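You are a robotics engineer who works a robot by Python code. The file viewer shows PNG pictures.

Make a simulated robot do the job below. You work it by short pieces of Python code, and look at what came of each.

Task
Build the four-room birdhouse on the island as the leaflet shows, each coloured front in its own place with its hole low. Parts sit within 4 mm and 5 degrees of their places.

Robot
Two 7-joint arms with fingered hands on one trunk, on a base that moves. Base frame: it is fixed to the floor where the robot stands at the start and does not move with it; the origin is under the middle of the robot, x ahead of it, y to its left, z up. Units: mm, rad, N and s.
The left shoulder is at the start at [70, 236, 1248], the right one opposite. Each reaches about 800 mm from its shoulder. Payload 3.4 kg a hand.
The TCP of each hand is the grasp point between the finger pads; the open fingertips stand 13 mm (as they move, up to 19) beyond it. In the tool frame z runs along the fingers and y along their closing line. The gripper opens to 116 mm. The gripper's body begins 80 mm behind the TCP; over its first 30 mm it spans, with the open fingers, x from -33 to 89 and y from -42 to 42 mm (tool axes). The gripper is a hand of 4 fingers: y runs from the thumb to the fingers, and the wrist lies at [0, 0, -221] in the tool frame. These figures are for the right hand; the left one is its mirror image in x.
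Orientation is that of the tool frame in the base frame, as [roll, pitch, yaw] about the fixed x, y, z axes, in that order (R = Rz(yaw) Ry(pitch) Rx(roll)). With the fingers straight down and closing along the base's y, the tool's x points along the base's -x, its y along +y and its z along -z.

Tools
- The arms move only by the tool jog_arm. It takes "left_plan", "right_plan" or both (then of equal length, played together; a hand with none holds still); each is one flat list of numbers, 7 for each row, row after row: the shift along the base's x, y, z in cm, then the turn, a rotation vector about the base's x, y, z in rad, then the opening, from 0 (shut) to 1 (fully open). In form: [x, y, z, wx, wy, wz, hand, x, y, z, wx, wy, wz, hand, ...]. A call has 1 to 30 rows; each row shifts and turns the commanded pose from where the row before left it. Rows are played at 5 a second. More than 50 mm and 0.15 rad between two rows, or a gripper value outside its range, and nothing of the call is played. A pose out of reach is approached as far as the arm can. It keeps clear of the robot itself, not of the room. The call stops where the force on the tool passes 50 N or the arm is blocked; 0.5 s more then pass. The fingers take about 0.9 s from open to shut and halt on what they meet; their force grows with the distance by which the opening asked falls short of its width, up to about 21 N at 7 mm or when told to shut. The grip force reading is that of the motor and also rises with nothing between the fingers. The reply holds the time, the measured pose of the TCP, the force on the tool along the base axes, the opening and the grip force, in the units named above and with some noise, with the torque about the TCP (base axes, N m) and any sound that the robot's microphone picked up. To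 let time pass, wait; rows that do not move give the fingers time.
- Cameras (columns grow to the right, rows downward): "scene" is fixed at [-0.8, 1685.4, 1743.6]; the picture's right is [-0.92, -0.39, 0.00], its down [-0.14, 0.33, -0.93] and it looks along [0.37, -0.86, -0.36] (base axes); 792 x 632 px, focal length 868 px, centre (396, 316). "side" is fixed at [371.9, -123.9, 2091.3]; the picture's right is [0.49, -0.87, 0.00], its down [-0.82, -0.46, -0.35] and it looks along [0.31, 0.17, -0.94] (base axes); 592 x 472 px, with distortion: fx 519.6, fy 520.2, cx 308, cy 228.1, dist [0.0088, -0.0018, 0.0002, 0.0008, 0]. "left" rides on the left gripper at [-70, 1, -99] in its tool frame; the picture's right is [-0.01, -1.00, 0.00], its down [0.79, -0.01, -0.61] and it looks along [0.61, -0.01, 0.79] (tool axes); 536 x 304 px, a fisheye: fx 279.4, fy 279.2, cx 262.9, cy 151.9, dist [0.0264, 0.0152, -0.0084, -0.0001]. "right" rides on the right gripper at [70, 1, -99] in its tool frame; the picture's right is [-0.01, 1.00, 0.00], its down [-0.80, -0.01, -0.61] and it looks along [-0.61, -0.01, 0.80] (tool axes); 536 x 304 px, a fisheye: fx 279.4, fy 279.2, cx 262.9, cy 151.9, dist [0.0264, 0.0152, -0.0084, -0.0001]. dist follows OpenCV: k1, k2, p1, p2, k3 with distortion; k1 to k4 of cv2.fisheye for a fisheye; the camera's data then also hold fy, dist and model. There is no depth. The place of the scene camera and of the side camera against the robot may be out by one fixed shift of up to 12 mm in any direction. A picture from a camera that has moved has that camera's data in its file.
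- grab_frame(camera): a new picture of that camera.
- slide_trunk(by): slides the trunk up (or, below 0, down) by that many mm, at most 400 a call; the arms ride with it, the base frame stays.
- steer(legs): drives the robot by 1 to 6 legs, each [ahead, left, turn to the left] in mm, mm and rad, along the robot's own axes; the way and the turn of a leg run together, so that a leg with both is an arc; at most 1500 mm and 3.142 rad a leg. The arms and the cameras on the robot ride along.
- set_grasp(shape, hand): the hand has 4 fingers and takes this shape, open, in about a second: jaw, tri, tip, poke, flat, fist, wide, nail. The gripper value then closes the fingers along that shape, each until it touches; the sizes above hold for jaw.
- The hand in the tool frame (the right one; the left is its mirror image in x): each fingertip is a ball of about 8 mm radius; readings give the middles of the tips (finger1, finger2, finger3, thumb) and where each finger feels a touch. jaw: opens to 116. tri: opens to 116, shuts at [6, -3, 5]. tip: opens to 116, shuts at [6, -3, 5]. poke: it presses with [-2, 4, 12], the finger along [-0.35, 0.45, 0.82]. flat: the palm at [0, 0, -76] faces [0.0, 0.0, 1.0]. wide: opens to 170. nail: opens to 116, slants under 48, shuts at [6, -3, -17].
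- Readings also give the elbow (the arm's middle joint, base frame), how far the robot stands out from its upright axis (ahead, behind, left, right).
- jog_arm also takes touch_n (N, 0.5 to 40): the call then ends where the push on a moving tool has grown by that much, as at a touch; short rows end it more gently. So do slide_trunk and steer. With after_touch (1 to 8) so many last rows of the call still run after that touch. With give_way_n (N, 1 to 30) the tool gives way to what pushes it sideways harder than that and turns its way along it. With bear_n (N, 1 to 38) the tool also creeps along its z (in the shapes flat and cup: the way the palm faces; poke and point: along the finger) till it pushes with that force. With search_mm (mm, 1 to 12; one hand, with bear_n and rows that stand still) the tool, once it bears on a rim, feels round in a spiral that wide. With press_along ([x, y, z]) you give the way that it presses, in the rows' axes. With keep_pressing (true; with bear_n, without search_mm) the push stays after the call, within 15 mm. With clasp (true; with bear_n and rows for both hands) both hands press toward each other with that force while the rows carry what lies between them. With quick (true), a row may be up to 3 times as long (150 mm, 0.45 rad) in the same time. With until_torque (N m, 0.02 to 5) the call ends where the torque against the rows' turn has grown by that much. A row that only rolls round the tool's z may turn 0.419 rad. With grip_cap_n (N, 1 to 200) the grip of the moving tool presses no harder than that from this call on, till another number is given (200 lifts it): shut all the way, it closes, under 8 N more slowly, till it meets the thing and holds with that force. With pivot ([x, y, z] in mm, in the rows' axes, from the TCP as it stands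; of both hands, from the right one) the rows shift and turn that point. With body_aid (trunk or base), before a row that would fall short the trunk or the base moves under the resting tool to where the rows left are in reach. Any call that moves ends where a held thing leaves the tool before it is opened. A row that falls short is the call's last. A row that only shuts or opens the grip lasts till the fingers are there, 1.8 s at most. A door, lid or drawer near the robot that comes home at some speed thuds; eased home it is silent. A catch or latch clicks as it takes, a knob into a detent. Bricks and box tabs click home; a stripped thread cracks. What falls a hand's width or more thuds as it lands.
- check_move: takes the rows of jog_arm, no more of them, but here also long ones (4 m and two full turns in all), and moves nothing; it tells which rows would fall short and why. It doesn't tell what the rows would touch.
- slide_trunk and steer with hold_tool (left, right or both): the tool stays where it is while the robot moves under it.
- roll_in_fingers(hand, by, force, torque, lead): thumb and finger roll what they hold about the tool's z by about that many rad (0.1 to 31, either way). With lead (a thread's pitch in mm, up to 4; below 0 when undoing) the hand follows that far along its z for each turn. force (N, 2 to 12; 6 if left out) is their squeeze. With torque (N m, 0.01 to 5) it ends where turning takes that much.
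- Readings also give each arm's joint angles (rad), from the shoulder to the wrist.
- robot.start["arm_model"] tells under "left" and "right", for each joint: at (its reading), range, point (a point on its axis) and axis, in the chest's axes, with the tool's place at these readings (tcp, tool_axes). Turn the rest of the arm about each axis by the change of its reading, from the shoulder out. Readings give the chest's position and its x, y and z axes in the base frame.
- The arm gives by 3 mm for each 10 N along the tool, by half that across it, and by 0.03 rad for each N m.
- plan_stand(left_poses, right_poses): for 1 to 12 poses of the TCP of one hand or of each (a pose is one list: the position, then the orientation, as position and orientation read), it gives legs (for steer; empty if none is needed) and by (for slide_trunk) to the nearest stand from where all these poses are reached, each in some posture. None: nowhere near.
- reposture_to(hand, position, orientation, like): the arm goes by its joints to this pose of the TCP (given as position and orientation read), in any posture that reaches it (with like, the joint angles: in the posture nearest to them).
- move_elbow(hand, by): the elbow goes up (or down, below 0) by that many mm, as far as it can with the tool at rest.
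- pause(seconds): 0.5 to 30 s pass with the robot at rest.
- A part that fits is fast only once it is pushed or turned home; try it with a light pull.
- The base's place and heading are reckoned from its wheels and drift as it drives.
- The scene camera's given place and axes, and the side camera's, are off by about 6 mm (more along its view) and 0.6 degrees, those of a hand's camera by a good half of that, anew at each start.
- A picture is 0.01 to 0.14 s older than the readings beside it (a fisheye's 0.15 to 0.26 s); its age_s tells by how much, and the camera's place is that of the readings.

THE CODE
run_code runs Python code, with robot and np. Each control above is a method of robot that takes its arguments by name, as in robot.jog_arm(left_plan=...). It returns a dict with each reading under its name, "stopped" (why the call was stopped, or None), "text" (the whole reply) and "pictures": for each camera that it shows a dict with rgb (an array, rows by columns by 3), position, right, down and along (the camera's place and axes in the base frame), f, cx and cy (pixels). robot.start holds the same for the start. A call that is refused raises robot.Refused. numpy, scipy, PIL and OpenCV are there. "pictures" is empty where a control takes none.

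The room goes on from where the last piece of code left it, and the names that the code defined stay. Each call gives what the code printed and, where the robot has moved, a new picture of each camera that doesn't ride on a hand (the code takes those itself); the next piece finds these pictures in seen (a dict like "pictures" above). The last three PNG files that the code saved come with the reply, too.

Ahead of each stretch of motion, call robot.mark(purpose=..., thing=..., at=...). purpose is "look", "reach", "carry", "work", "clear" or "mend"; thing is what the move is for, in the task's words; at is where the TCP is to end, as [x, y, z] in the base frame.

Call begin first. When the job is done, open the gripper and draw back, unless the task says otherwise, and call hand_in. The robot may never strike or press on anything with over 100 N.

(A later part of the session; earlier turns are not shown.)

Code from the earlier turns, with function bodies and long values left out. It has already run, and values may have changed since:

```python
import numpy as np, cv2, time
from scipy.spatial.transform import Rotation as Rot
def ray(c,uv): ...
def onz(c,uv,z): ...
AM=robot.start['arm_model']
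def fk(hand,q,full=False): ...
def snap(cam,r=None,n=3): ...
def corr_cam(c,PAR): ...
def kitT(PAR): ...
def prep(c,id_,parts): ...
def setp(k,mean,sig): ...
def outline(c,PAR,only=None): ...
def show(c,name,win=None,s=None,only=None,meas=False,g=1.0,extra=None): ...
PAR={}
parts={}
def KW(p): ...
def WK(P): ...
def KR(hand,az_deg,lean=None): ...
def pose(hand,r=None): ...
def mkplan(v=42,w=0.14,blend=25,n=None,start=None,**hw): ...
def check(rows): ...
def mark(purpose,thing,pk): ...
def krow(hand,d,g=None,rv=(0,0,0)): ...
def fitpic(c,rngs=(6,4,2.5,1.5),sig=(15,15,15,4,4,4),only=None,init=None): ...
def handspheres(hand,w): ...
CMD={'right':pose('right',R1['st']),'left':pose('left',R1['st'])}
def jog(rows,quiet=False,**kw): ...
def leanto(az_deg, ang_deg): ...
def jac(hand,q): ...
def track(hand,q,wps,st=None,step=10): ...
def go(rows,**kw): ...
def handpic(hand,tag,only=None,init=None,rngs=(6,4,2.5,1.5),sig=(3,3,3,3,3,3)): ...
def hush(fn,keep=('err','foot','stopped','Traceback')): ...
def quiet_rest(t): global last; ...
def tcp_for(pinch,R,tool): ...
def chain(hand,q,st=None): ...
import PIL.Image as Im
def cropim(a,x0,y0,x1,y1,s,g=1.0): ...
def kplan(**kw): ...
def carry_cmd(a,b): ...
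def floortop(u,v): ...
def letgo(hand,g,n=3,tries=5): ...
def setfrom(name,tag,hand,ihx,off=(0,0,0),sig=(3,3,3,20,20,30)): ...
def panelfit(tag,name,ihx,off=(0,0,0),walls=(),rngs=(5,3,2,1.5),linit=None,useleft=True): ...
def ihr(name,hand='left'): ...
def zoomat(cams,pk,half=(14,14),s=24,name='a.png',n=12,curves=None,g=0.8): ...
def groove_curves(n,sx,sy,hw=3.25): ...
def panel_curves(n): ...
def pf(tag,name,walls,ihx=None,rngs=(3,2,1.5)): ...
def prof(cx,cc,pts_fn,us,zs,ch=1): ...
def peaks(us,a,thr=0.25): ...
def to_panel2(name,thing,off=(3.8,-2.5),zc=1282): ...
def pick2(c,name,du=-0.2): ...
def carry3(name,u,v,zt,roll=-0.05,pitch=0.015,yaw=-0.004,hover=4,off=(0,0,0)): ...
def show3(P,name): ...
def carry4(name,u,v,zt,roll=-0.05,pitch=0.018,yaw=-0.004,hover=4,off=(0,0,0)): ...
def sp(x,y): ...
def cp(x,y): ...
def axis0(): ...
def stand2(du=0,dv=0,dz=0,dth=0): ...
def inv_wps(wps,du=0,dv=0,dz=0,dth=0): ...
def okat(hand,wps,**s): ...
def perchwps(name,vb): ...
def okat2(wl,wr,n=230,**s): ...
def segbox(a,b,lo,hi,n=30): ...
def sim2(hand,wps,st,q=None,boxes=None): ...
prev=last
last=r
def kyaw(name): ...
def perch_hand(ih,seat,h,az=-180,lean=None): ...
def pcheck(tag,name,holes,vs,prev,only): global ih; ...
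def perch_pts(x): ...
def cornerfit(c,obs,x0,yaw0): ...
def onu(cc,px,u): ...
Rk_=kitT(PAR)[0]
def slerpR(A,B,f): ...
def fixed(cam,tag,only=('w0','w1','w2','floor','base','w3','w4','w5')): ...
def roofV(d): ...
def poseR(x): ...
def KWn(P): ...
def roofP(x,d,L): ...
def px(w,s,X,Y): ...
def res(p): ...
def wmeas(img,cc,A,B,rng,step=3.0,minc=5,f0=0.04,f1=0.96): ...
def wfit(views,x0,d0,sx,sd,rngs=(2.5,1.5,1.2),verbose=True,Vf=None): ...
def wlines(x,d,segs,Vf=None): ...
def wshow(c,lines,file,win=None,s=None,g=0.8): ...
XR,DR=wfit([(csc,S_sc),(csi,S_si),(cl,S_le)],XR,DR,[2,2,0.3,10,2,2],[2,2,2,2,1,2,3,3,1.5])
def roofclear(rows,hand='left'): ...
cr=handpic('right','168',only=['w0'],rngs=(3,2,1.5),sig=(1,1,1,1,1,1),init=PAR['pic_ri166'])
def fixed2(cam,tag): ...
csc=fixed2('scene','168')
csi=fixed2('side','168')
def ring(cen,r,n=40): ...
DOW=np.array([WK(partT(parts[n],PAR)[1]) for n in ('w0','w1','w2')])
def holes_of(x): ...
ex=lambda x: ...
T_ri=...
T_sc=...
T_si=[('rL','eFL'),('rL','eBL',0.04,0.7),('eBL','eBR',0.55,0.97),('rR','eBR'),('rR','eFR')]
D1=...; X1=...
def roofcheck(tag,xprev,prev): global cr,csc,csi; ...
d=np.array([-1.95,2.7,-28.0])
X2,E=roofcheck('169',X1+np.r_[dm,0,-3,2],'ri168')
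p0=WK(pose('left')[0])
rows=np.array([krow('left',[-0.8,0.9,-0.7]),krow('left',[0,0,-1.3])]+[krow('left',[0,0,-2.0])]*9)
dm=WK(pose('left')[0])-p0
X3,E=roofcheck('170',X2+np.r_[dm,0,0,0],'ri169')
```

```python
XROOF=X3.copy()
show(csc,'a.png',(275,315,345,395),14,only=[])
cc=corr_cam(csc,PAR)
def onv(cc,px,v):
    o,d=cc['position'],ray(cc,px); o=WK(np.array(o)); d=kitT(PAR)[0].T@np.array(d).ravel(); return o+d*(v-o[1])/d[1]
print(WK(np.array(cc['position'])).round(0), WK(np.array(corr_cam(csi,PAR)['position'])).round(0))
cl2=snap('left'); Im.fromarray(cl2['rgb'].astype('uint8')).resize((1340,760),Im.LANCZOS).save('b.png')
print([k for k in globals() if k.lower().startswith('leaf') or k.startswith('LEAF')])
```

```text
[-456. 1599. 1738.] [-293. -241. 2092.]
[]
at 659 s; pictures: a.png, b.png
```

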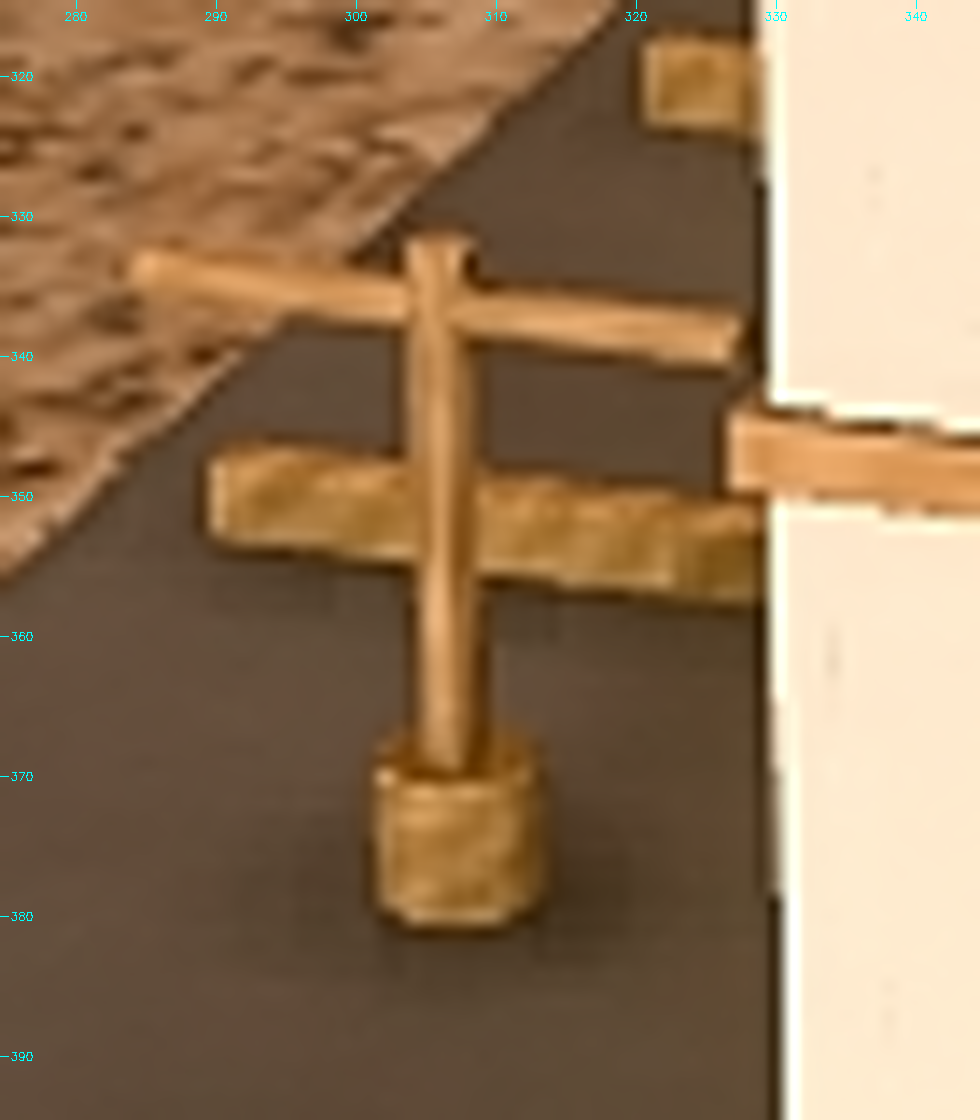

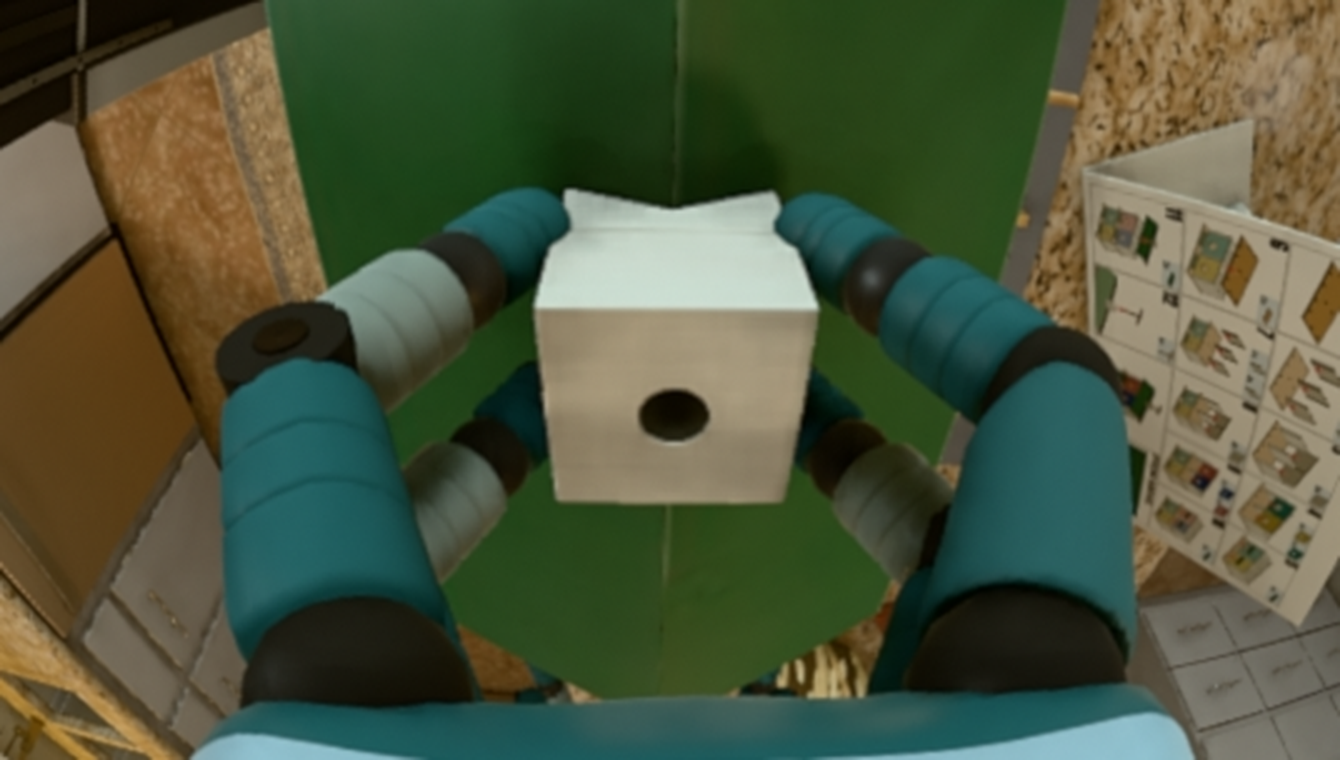

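```python
P_=lambda X,Y: px((275,315),14,X,Y)
b=WK(onz(cc,P_(461,897),927.4)).ravel(); print('holder foot',b.round(1))
for v in (-12,-6):
    print(v,'top',onv(cc,P_(440,243),v).round(1),'bar',onv(cc,P_(440,307),v).round(1),'ends',onv(cc,P_(135,266),v).round(1),onv(cc,P_(738,342),v).round(1),'holder top',onv(cc,P_(457,757),v).round(1),'stem foot',onv(cc,P_(452,740),v).round(1))
c3_=snap('left'); prep(c3_,'le170',parts); PAR['pic_le170']=PAR['pic_le151'].copy()
ccl=corr_cam(c3_,PAR)
print('bar end from left cam',onu(ccl,(1078/2.5,100/2.5),275).round(1), WK(onz(ccl,(1078/2.5,100/2.5),1029)).round(1))
csi=fixed2('side','171'); cropim(csi['flt'],345,5,560,150,6.5).save('a.png')
```

```text
holder foot [223.9  -9.5 927.4]
-12 top [ 224.7  -12.  1037.2] bar [ 225.1  -12.  1026.5] ends [ 276.   -12.  1027.2] [ 175.9  -12.  1026.6] holder top [224.8 -12.  950.3] stem foot [225.6 -12.  953.1]
-6 top [ 222.1   -6.  1039.8] bar [ 222.5   -6.  1029.1] ends [ 273.3   -6.  1029.8] [ 173.6   -6.  1029.3] holder top [222.3  -6.  953.2] stem foot [223.   -6.  956.1]
bar end from left cam [ 275.    -9.8 1028.4] [[ 274.6   -9.6 1029. ]]
at 659 s; pictures: a.png
```

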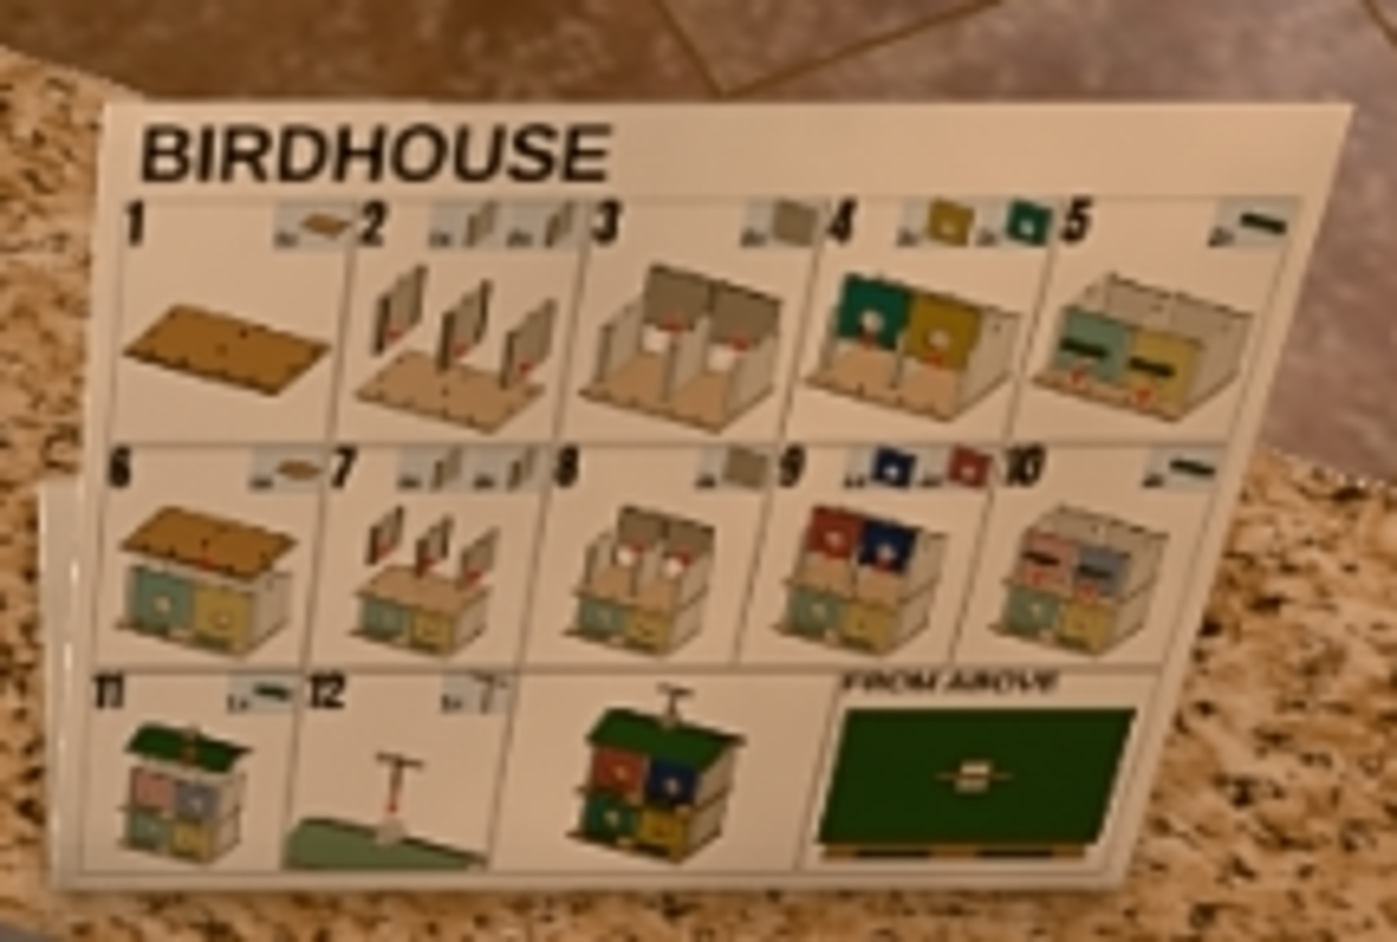

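```python
def roofdist(P):
    P=np.atleast_2d(P); du=np.abs(P[:,0]-19.3); z=P[:,2]-1239.2; dv=np.maximum(np.abs(P[:,1]-1)-188,0)
    a=np.array([0,62.]); b=np.array([98,11.5]); Q=np.c_[du,z]; t=np.clip((Q-a)@(b-a)/((b-a)@(b-a)),0,1)
    d1=np.linalg.norm(Q-(a+t[:,None]*(b-a)),axis=1)
    inside=(du<98)&(z>0)&(z<62-du*0.515); d1=np.where(inside,0,d1)
    dr=np.hypot(d1,dv)
    box=lambda lo,hi: np.linalg.norm(np.maximum(np.maximum(np.array(lo)-P,P-np.array(hi)),0),axis=1)
    return np.minimum(np.minimum(dr,box([-1,-19,1290],[40,21,1334])),box([-66,-176,927],[104,176,1245]))
def armclear(hand,q,st=None):
    ch=chain(hand,q,st); f=np.linspace(0,1,25)[:,None]; ax=(ch[4]-ch[5])/np.linalg.norm(ch[4]-ch[5])
    return dict(fore=round(roofdist(ch[5]+f*ax*300).min()),upper=round(roofdist(ch[1]+f*(ch[3]-ch[1])).min()),elbow=round(roofdist(ch[3])[0]),lamp=round(float(np.hypot(max(np.hypot(ch[5][0]-300,ch[5][1]+15)-100,0),max(1640-ch[5][2],0)))))
def elbow_by(hand,q,dz,st=None):
    q=np.array(q,float); z0=chain(hand,q,st)[3][2]; rg=np.array(AM[hand]['range']); p0,R0=fk(hand,q)
    for i in range(400):
        p,R,J=jac(hand,q); n=np.linalg.svd(J)[2][-1]
        s=np.sign(chain(hand,q+n*1e-3,st)[3][2]-chain(hand,q,st)[3][2])*np.sign(dz)
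        q2=q+s*n*0.01; p,R,J=jac(hand,q2); q2=q2+np.linalg.pinv(J)@np.r_[p0-p,200*Rot.from_matrix(R0@R.T).as_rotvec()]
        if (q2<rg[:,0]).any() or (q2>rg[:,1]).any(): break
        q=q2
        if abs(chain(hand,q,st)[3][2]-z0)>=abs(dz): break
    return q
def sim3(hand,wps,st=None,q=None):
    q=np.array(last[hand+'_joint angles']) if q is None else q
    for w in wps:
        if np.isscalar(w): q=elbow_by(hand,q,w,st); e=0; lab='elbow %+d'%w
        else: q,e=track(hand,q,[w[:2]],st); lab=str(np.round(w[0]).tolist())
        ch=chain(hand,q,st); print('  ',lab,'q',q.round(2).tolist(),'err',e,'el',ch[3].round(0).tolist(),'d',round(np.linalg.norm(ch[5]-ch[1])),armclear(hand,q,st))
    return q
VANE=np.array([224.3,-9.6,1028.0])
for s,phi,eb in ((dict(),15,None),(dict(),15,40),(dict(dth=-12),10,None),(dict(dth=-12),0,None),(dict(dth=-20),0,None)):
    st=stand2(**s); Rv=KR('left',0,leanto(-90,phi)); g=tcp_for(VANE,Rv,[0,0,4.2]); print(s,phi,eb)
    W=[([20,1,1365],KR('left',90)),([130,10,1340],KR('left',45,leanto(-90,phi/2))),([205,15,1260],Rv)]+([eb] if eb else [])+[(g+[0,10,60],Rv),(g,Rv)]
    sim3('left',W,st)
```

```text
{} 15 None
   [20, 1, 1365] q [2.12, 0.66, -1.72, 1.83, -1.1, 1.65, 1.52] err 0.0 el [-20.0, 301.0, 1550.0] d 397 {'fore': 250, 'upper': 252, 'elbow': 276, 'lamp': 188}
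   [130, 10, 1340] q [1.94, 0.71, -1.68, 1.54, -1.25, 1.59, 0.41] err 0.0 el [-6.0, 307.0, 1510.0] d 455 {'fore': 236, 'upper': 232, 'elbow': 241, 'lamp': 112}
   [205, 15, 1260] q [1.71, 0.7, -1.65, 1.3, -1.32, 1.39, -0.63] err 0.0 el [5.0, 302.0, 1461.0] d 495 {'fore': 185, 'upper': 194, 'elbow': 196, 'lamp': 169}
   [224.0, 1.0, 1092.0] q [1.41, 0.54, -1.72, 1.03, -1.38, 1.11, -0.79] err 0.0 el [10.0, 260.0, 1388.0] d 531 {'fore': 89, 'upper': 112, 'elbow': 112, 'lamp': 334}
   [224.0, -9.0, 1032.0] q [1.29, 0.42, -1.72, 0.82, -1.37, 1.02, -0.88] err 0.0 el [4.0, 229.0, 1356.0] d 552 {'fore': 47, 'upper': 69, 'elbow': 69, 'lamp': 394}
{} 15 40
   [20, 1, 1365] q [2.12, 0.66, -1.72, 1.83, -1.1, 1.65, 1.52] err 0.0 el [-20.0, 301.0, 1550.0] d 397 {'fore': 250, 'upper': 252, 'elbow': 276, 'lamp': 188}
   [130, 10, 1340] q [1.94, 0.71, -1.68, 1.54, -1.25, 1.59, 0.41] err 0.0 el [-6.0, 307.0, 1510.0] d 455 {'fore': 236, 'upper': 232, 'elbow': 241, 'lamp': 112}
   [205, 15, 1260] q [1.71, 0.7, -1.65, 1.3, -1.32, 1.39, -0.63] err 0.0 el [5.0, 302.0, 1461.0] d 495 {'fore': 185, 'upper': 194, 'elbow': 196, 'lamp': 169}
   elbow +40 q [1.92, 0.66, -2.0, 1.3, -1.08, 1.25, -0.69] err 0 el [-1.0, 296.0, 1501.0] d 495 {'fore': 210, 'upper': 221, 'elbow': 227, 'lamp': 169}
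   [224.0, 1.0, 1092.0] q [1.57, 0.5, -2.04, 1.03, -1.11, 0.98, -0.84] err 0.0 el [14.0, 249.0, 1418.0] d 531 {'fore': 104, 'upper': 131, 'elbow': 131, 'lamp': 334}
   [224.0, -9.0, 1032.0] q [1.41, 0.39, -2.02, 0.82, -1.09, 0.93, -0.92] err 0.0 el [9.0, 220.0, 1378.0] d 552 {'fore': 58, 'upper': 83, 'elbow': 83, 'lamp': 394}
{'dth': -12} 10 None
   [20, 1, 1365] q [2.2, 0.98, -1.76, 2.05, -1.11, 1.71, 1.63] err 0.0 el [13.0, 301.0, 1530.0] d 350 {'fore': 247, 'upper': 225, 'elbow': 255, 'lamp': 188}
   [130, 10, 1340] q [2.04, 1.04, -1.75, 1.76, -1.27, 1.66, 0.51] err 0.0 el [21.0, 308.0, 1501.0] d 413 {'fore': 232, 'upper': 211, 'elbow': 232, 'lamp': 110}
   [205, 15, 1260] q [1.83, 1.04, -1.78, 1.54, -1.35, 1.44, -0.52] err 0.0 el [30.0, 303.0, 1468.0] d 455 {'fore': 196, 'upper': 188, 'elbow': 202, 'lamp': 163}
   [224.0, 1.0, 1092.0] q [1.51, 0.9, -1.87, 1.32, -1.41, 1.08, -0.62] err 0.0 el [44.0, 263.0, 1412.0] d 491 {'fore': 109, 'upper': 132, 'elbow': 136, 'lamp': 330}
   [224.0, -9.0, 1032.0] q [1.39, 0.79, -1.89, 1.17, -1.4, 0.97, -0.67] err 0.0 el [45.0, 237.0, 1384.0] d 512 {'fore': 70, 'upper': 98, 'elbow': 99, 'lamp': 390}
{'dth': -12} 0 None
   [20, 1, 1365] q [2.2, 0.98, -1.76, 2.05, -1.11, 1.71, 1.63] err 0.0 el [13.0, 301.0, 1530.0] d 350 {'fore': 247, 'upper': 225, 'elbow': 255, 'lamp': 188}
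   [130, 10, 1340] q [2.04, 0.97, -1.77, 1.71, -1.28, 1.72, 0.52] err 0.0 el [25.0, 291.0, 1507.0] d 422 {'fore': 234, 'upper': 209, 'elbow': 230, 'lamp': 106}
   [205, 15, 1260] q [1.85, 0.92, -1.81, 1.46, -1.4, 1.57, -0.48] err 0.0 el [39.0, 271.0, 1477.0] d 469 {'fore': 199, 'upper': 182, 'elbow': 194, 'lamp': 159}
   [224.0, 0.0, 1092.0] q [1.53, 0.77, -1.9, 1.23, -1.48, 1.23, -0.55] err 0.0 el [50.0, 229.0, 1414.0] d 504 {'fore': 112, 'upper': 120, 'elbow': 123, 'lamp': 326}
   [224.0, -10.0, 1032.0] q [1.4, 0.66, -1.91, 1.07, -1.48, 1.12, -0.59] err 0.0 el [47.0, 202.0, 1383.0] d 526 {'fore': 72, 'upper': 87, 'elbow': 88, 'lamp': 386}
{'dth': -20} 0 None
   [20, 1, 1365] q [2.25, 1.21, -1.77, 2.17, -1.12, 1.8, 1.7] err 0.0 el [32.0, 295.0, 1505.0] d 321 {'fore': 237, 'upper': 201, 'elbow': 230, 'lamp': 188}
   [130, 10, 1340] q [2.12, 1.22, -1.8, 1.86, -1.31, 1.79, 0.56] err 0.0 el [38.0, 292.0, 1489.0] d 393 {'fore': 222, 'upper': 190, 'elbow': 215, 'lamp': 106}
   [205, 15, 1260] q [1.94, 1.18, -1.88, 1.62, -1.43, 1.6, -0.45] err 0.0 el [49.0, 276.0, 1470.0] d 440 {'fore': 197, 'upper': 173, 'elbow': 192, 'lamp': 159}
   [224.0, 0.0, 1092.0] q [1.61, 1.03, -1.99, 1.42, -1.49, 1.18, -0.5] err 0.0 el [65.0, 235.0, 1426.0] d 476 {'fore': 117, 'upper': 130, 'elbow': 140, 'lamp': 326}
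   [224.0, -10.0, 1032.0] q [1.47, 0.92, -2.01, 1.28, -1.47, 1.05, -0.52] err 0.0 el [68.0, 207.0, 1401.0] d 498 {'fore': 83, 'upper': 106, 'elbow': 112, 'lamp': 386}
at 659 s; pictures: none, as the robot has not moved
```

```python
mark('clear','roof',[22,1,1362])
r=jog({'left':np.array([krow('left',[0,0,-1.3])])})
letgo('left',62,n=3)
print(last.get('left_touch'),last['left_fingertips'],last['left_force'])
```

```text
t 659.6 stopped None
left kit [  20.81    0.85 1315.3 ] az 89.85 z-axis [0.0006, -0.001, -1.0] F [ 2.   0.5 -3. ] T [ 0.02  0.03 -0.01] w 36.1 gf 21.6 q [2.053, 0.684, -1.775, 1.916, -1.19, 1.546, 1.546]
  | left_fingertips: [[-18.3, 24.8, 3.9], [18.8, 24.8, 4.6], [18.9, -25.6, 4.3], [-18.2, -25.0, 4.8]]
  | left_touch: [[-19.5, 20.6, 4.4], [19.2, 19.7, 3.8], [18.7, -20.0, 4.0], [-17.9, -20.1, 4.1]]
  | left joints allow a turn about the tool's z of: [4.538, -1.92]
released None 61.1 [[-19.0, 39.0, 5.1], [18.8, 39.0, 4.9], [18.8, -39.1, 5.5], [-17.6, -39.1, 3.5]]
None [[-19.0, 39.0, 5.1], [18.8, 39.0, 4.9], [18.8, -39.1, 5.5], [-17.6, -39.1, 3.5]] [-0.2, 0.0, -0.4]
at 661 s; pictures: scene, side
```

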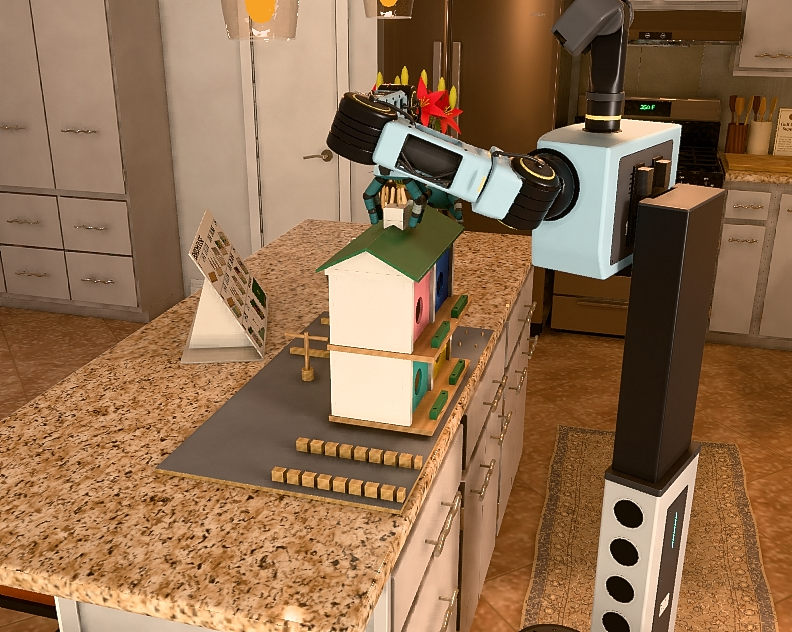

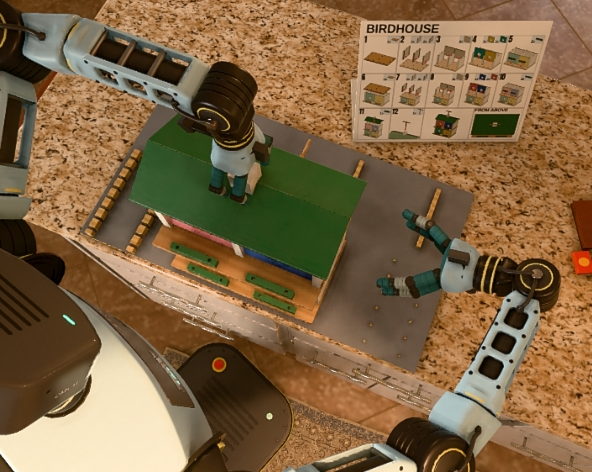

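```python
quiet_rest(0.5)
XROOF,E=roofcheck('172',X3,'ri170')
for n,zt in (('chim',94.1),('roofb',15),('roofc',57)):
    setp(n+'_up',np.r_[XROOF[:2],XROOF[2]+zt,0,0,0],(0.5,0.5,0.5,5,5,5)); parts[n]=dict(parts[n],pose=n+'_up')
def handclear(hand,rows,held=None):
    p,R=pose(hand); m=(1e9,0); mh=(1e9,0)
    for i,rw in enumerate(rows):
        for k in range(4):
            p=p+rw[:3]*10/4; R=Rot.from_rotvec(rw[3:6]/4).as_matrix()@R
            S=handspheres(hand,rw[6]*116); P=(S[:,:3]@R.T+p-kitT(PAR)[1])@Rk_
            g=(roofdist(P)-S[:,3]).min()
            if g<m[0]: m=(round(float(g),1),i)
            if held is not None:
                g=roofdist((held@R.T+p-kitT(PAR)[1])@Rk_).min()
                if g<mh[0]: mh=(round(float(g),1),i)
    return m,mh
pc=WK(CMD['left'][0]); Rc=CMD['left'][1]
W=[(pc+[0,0,44],Rc,62/116),([70,0,1365],KR('left',75),55/116),([190,-5,1305],KR('left',25),34/116)]
rows=kplan(left=W); print(rows['left'].round(2).tolist()); print(handclear('left',rows['left']),check(rows)[:40])
sim3('left',W)
```

```text
res [('ri172', 92, 0.31)]
pose [19.18, 0.78, 1239.11, -1.32, -1.85, -2.58] sd [0.14, 0.11, 0.1, 0.86, 0.55, 2.27]
sc:bBL-bFL 5/0.44 sc:ruL-euBL 11/0.01 sc:ruL-euFL 15/-0.09 sc:bBL-btBL 3/0.16 sc:bFL-btFL 3/-0.51 si:rL-eFL 19/-0.06 si:rL-eBL 9/0.02 si:eBL-eBR 28/-0.10 si:rR-eBR 12/-0.13 si:rR-eFR 20/-0.01 ri:bBR-btBR 3/0.14 ri:bFR-btFR 3/-0.17 ri:rR-eBR 30/0.03 ri:rR-eFR 26/0.03
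dowel minus hole [[-0.12, -0.5, 0.49], [0.32, -0.31, -0.1], [0.17, -0.2, -0.08]]
[[0.0, 0.0, 2.01, 0.0, 0.0, 0.0, 0.53], [1.42, 0.07, 2.45, 0.0, -0.0, -0.06, 0.52], [2.48, 0.12, 0.38, 0.0, -0.01, -0.13, 0.49], [2.22, 0.13, -0.34, 0.0, -0.0, -0.13, 0.46], [1.86, 0.13, -0.8, 0.0, 0.0, -0.13, 0.43], [1.84, 0.14, -0.92, 0.0, 0.0, -0.13, 0.4], [1.84, 0.14, -0.92, 0.0, 0.0, -0.13, 0.38], [1.84, 0.14, -0.92, 0.0, 0.0, -0.13, 0.35], [1.84, 0.14, -0.92, 0.0, 0.0, -0.13, 0.32], [1.29, 0.1, -0.64, 0.0, 0.0, -0.09, 0.3], [0.55, 0.04, -0.28, 0.0, 0.0, -0.04, 0.29]]
((3.9, 1), (1000000000.0, 0)) every row is in reach
left fingertips at
   [18.0, 4.0, 1358.0] q [2.11, 0.67, -1.72, 1.85, -1.11, 1.63, 1.52] err 0.0 el [-20.0, 305.0, 1546.0] d 394 {'fore': 244, 'upper': 251, 'elbow': 274, 'lamp': 189}
   [70, 0, 1365] q [2.06, 0.62, -1.71, 1.65, -1.17, 1.69, 1.12] err 0.0 el [-14.0, 290.0, 1540.0] d 435 {'fore': 249, 'upper': 247, 'elbow': 262, 'lamp': 141}
   [190, -5, 1305] q [1.85, 0.45, -1.73, 1.12, -1.33, 1.64, -0.12] err 0.0 el [6.0, 237.0, 1497.0] d 520 {'fore': 210, 'upper': 199, 'elbow': 202, 'lamp': 114}
at 662 s; pictures: scene, side, a.png, b.png
```

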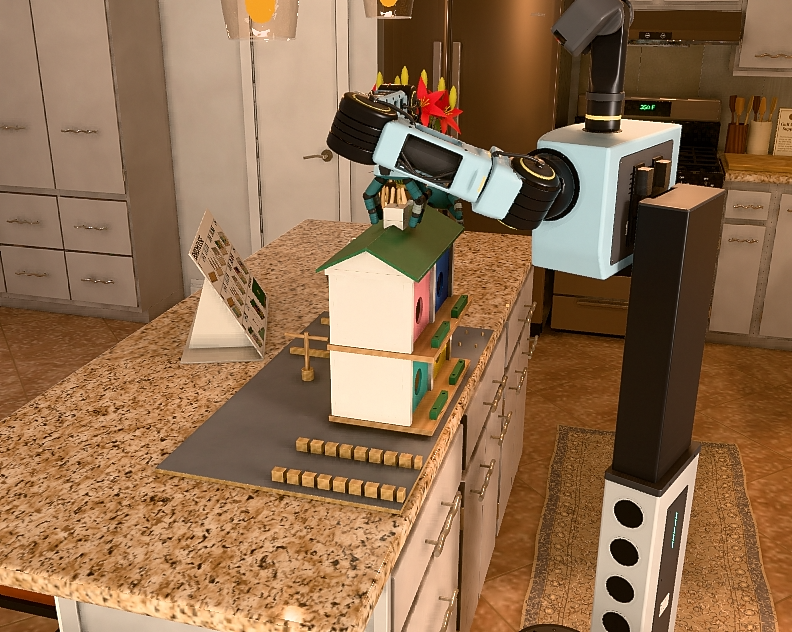

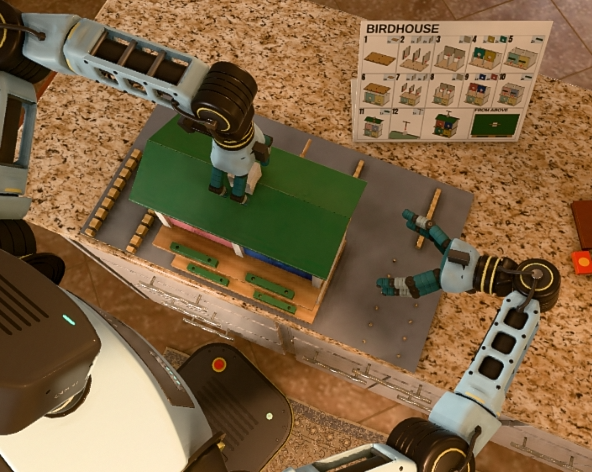

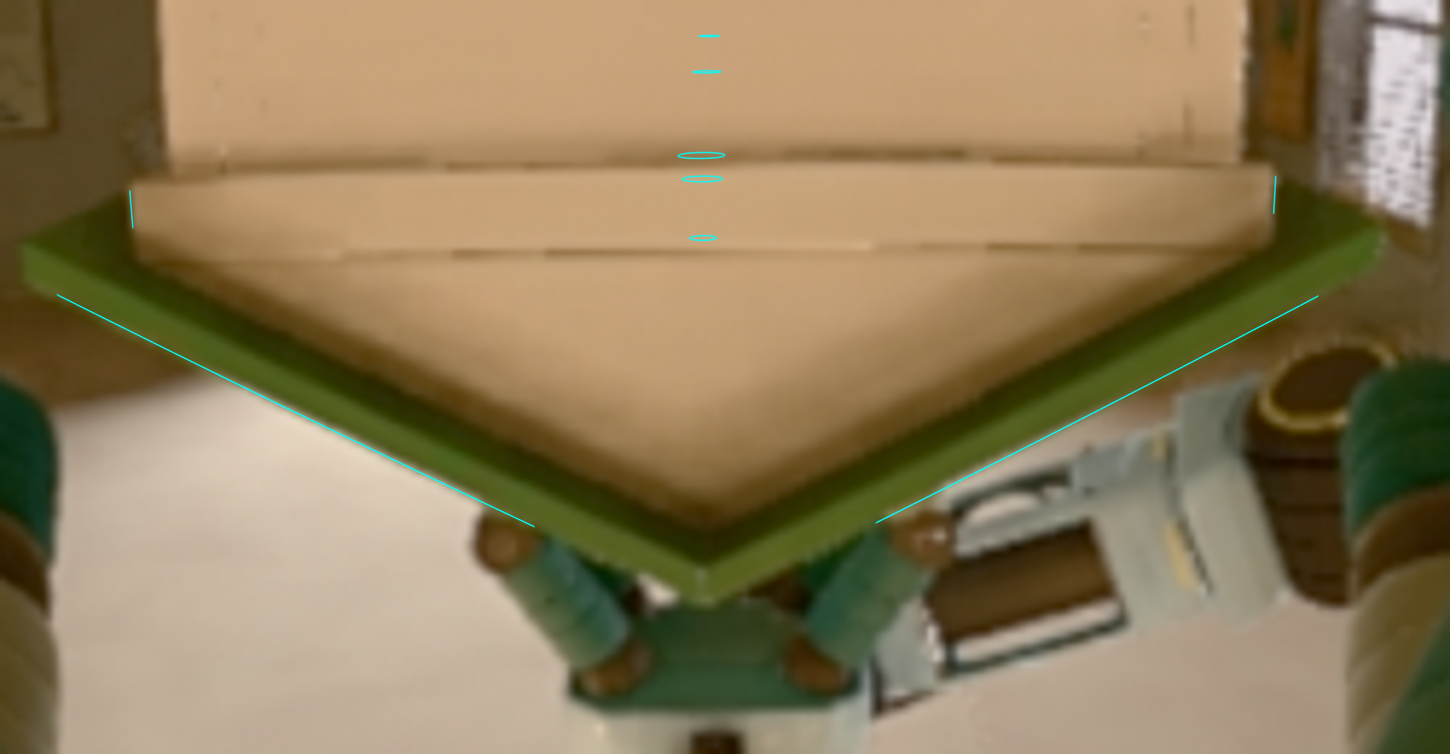

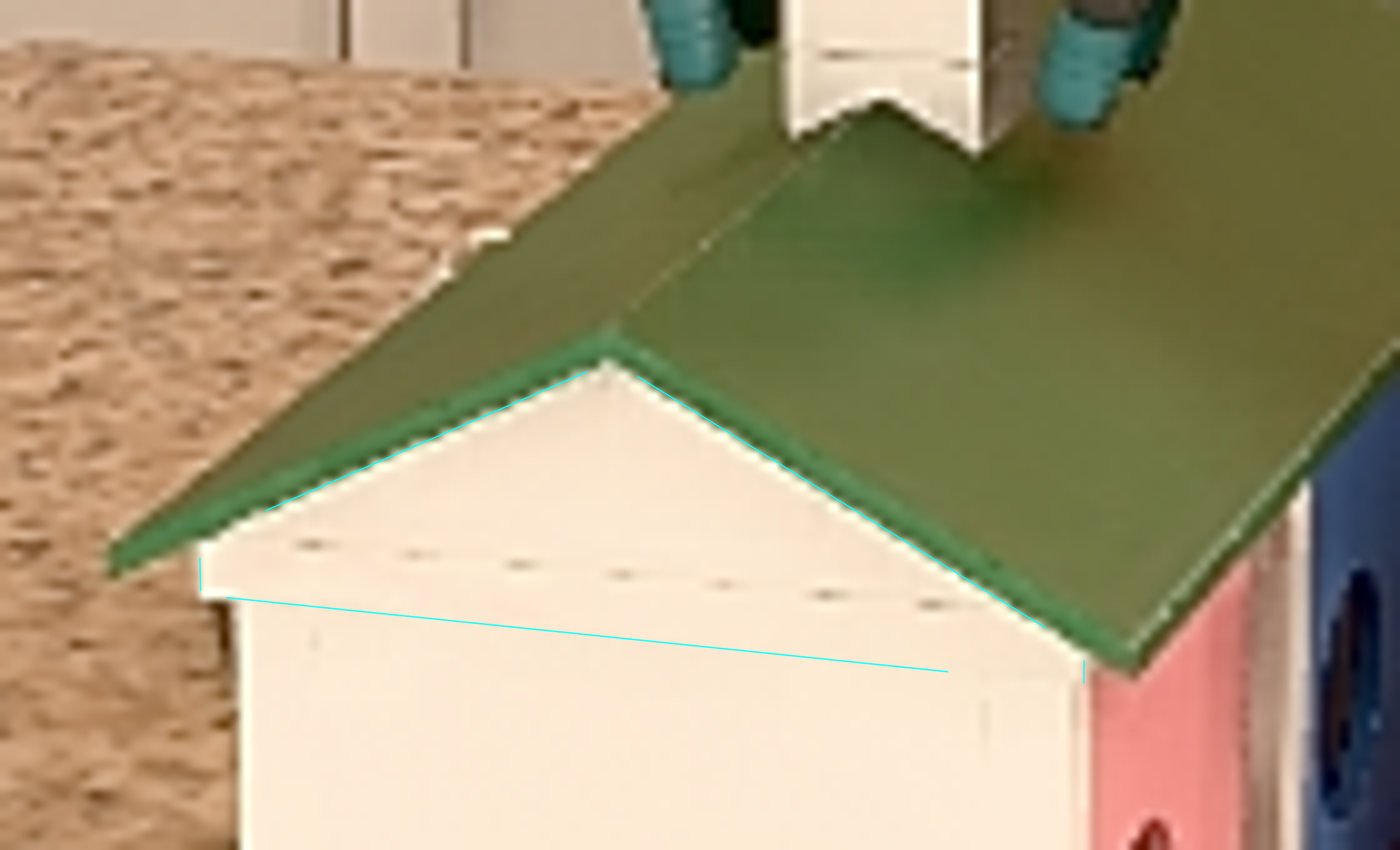

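```python
W=[(pc+[0,0,58],Rc,62/116),([70,0,1375],KR('left',75),55/116),([190,-5,1305],KR('left',25),34/116)]
rows=kplan(left=W); hc=handclear('left',rows['left']); print(hc)
assert hc[0][0]>8
go(rows)
mark('reach','vane',[224,-10,1032])
prev=last
r=robot.steer(legs=[[0,0,-0.314]],hold_tool='left'); last=r
print(r['stopped'],r['text'][-330:])
keep=CMD['left']; quiet_rest(0.5); carry_cmd(prev,last); CMD['left']=keep
for h in ('left','right'): print(h,WK(pose(h)[0]).round(1),WK(CMD[h][0]).round(1),np.round(last[h+'_joint angles'],2))
print(WK(np.array(last['chest position'])).round(1))
```

```text
((7.6, 1), (1000000000.0, 0))
Traceback (most recent call last):
  File "code334", line 4, in <module>
    assert hc[0][0]>8
           ^^^^^^^^^^
AssertionError
at 662 s; pictures: none, as the robot has not moved
```

```python
pre=np.array([krow('left',[0,0,18]),krow('left',[0,0,24])])
W=[(pc+[8,0,58],Rc,62/116),([70,0,1375],KR('left',75),55/116),([190,-5,1305],KR('left',25),34/116)]
st0=(CMD['left'][0]+Rk_@np.array([0,0,42.]),Rc)
rr=mkplan(start={'left':st0,'right':CMD['right']},left=[(KW(w[0]),)+tuple(w[1:]) for w in W])['left']
rows={'left':np.vstack([pre,rr])}; hc=handclear('left',rows['left']); print(hc,rows['left'][:4].round(2))
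assert hc[0][0]>8
go(rows)
mark('reach','vane',[224,-10,1032])
prev=last
r=robot.steer(legs=[[0,0,-0.314]],hold_tool='left'); last=r
print(r['stopped'],r['text'][-330:])
keep=CMD['left']; quiet_rest(0.5); carry_cmd(prev,last); CMD['left']=keep
for h in ('left','right'): print(h,WK(pose(h)[0]).round(1),WK(CMD[h][0]).round(1),np.round(last[h+'_joint angles'],2))
print(WK(np.array(last['chest position'])).round(1))
```

```text
((9.8, 0), (1000000000.0, 0)) [[ 0.    0.    1.8   0.    0.    0.    0.53]
 [ 0.    0.    2.4   0.    0.    0.    0.53]
 [ 1.16  0.1   1.41  0.    0.    0.    0.53]
 [ 1.7   0.07  0.33  0.   -0.01 -0.12  0.51]]
t 664.8 stopped None
left kit [ 191.3    -5.71 1305.3 ] az 24.76 z-axis [0.0051, -0.0159, -0.9999] F [ 0.5  0.5 -0.2] T [0. 0. 0.] w 35.3 gf 0.0 q [1.831, 0.463, -1.695, 1.127, -1.358, 1.646, -0.12]
  | left_fingertips: [[-19.3, 24.9, 4.9], [19.6, 23.8, 3.7], [18.8, -24.8, 3.9], [-18.5, -24.9, 4.1]]
  | left joints allow a turn about the tool's z of: [2.793, -3.142]
None 5, 0.941, -0.932, 1.742, -0.058]
right_elbow: [269.9, -336.9, 1333.5]
trunk travel left (down, up): [-942.0, -2.0]
robot x, y, heading: [226.7, 132.6, -0.554]
stands out: [639.0, 263.0, 528.0, 447.0]
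chest position: [231.0, 129.9, 1434.5]
chest axes: [[0.8508, -0.5256, -0.0031], [0.5256, 0.8508, -0.0004], [0.0029, -0.0013, 1.0]]
left [ 193.2   -3.5 1305.5] [ 190.   -5. 1305.] [ 1.91  1.07 -1.73  1.58 -1.41  1.69  0.04]
right [-100.2 -398.4 1237.3] [ -99.  -396.6 1237.8] [ 1.04  0.61 -0.9   0.94 -0.93  1.74 -0.06]
[-409.    40.2 1434.5]
at 669 s; pictures: scene, side
```

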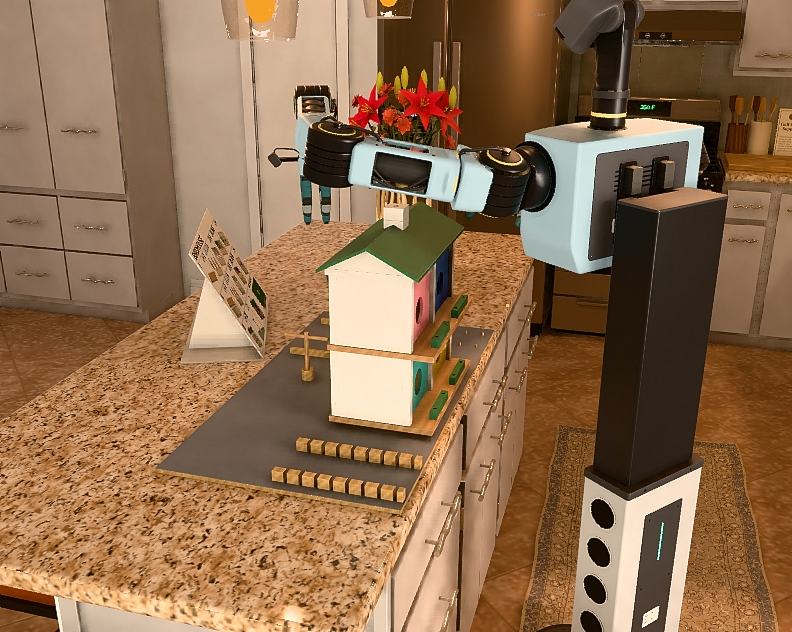

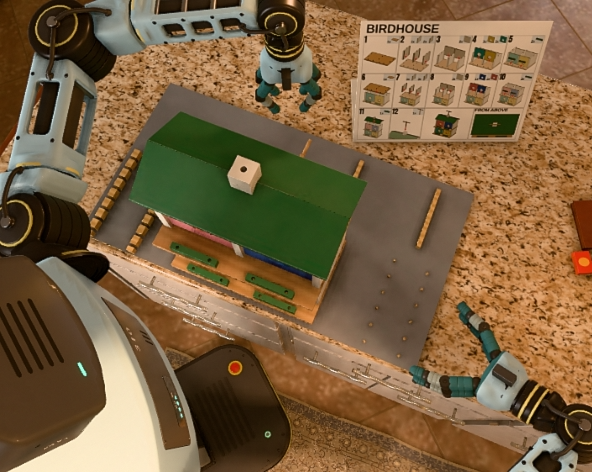

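```python
cl=handpic('left','173',only=['floor','base','w0','w1','w2','w3','w4','w5'],rngs=(6,4,2.5,1.5),sig=(4,4,4,4,4,6),init=PAR['pic_le166'])
def vaneV(d):
    L,hb,top,rs,rb=d
    return {'foot':np.array([0,0,-L+top]),'top':np.array([0,0,top]),'a':np.array([-hb,0,0.]),'b':np.array([hb,0,0.]),'o':np.zeros(3)}
DV=np.array([110,50,10,5,4.])
XV=np.r_[VANE,0,0,0]
vl=lambda x:wlines(x,DV,[('foot','top'),('a','b')],vaneV)
_=wshow(cl,outline(cl,PAR,['floor','base','w0','w1','w2','w3','w4','w5'])*0+vl(XV)+wlines(XROOF,D1,[('eBL','eBR'),('rL','rR'),('rR','eBR'),('rL','eBL')]),'a.png')
show(cl,'b.png',only=['floor','base','w0','w1','w2','w3','w4','w5','p0','p1','p2','p3','p4','p6'])
Rv=KR('left',0); g=tcp_for(VANE,Rv,[0,0,4.2])
W=[([220,-8,1215],KR('left',5)),(g+[0,0,50],Rv),(g,Rv)]
sim3('left',W); print(okat('left',W))
```

```text
res [('le173', 174, 0.2)]
le173 [-0.27  1.33  0.93  0.82  1.96 -0.94] [0.98 1.5  1.08 0.5  0.5  0.59]
true [ 192.66   -4.8  1307.48] az 24.71 [ 0.007 -0.018 -1.   ] offset [-0.51 -1.29  1.98]
   [220, -8, 1215] q [1.74, 1.01, -1.79, 1.46, -1.48, 1.5, -0.38] err 0.0 el [57.0, 249.0, 1455.0] d 469 {'fore': 178, 'upper': 158, 'elbow': 170, 'lamp': 204}
   [224.0, -10.0, 1082.0] q [1.49, 0.92, -1.87, 1.32, -1.53, 1.21, -0.5] err 0.0 el [62.0, 225.0, 1410.0] d 491 {'fore': 108, 'upper': 117, 'elbow': 123, 'lamp': 336}
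   [224.0, -10.0, 1032.0] q [1.39, 0.86, -1.88, 1.21, -1.53, 1.1, -0.53] err 0.0 el [61.0, 210.0, 1389.0] d 507 {'fore': 77, 'upper': 95, 'elbow': 99, 'lamp': 386}
every row is in reach | left fingertips at the last pose, as now bent (base frame): [[883.0, 181.0, 1027.0], [846.0, 177.0, 1028.0], [851.0, 127.0, 1029.0], [888.0, 131.0, 1029.0]]
at 669 s; pictures: scene, side, a.png, b.png
```

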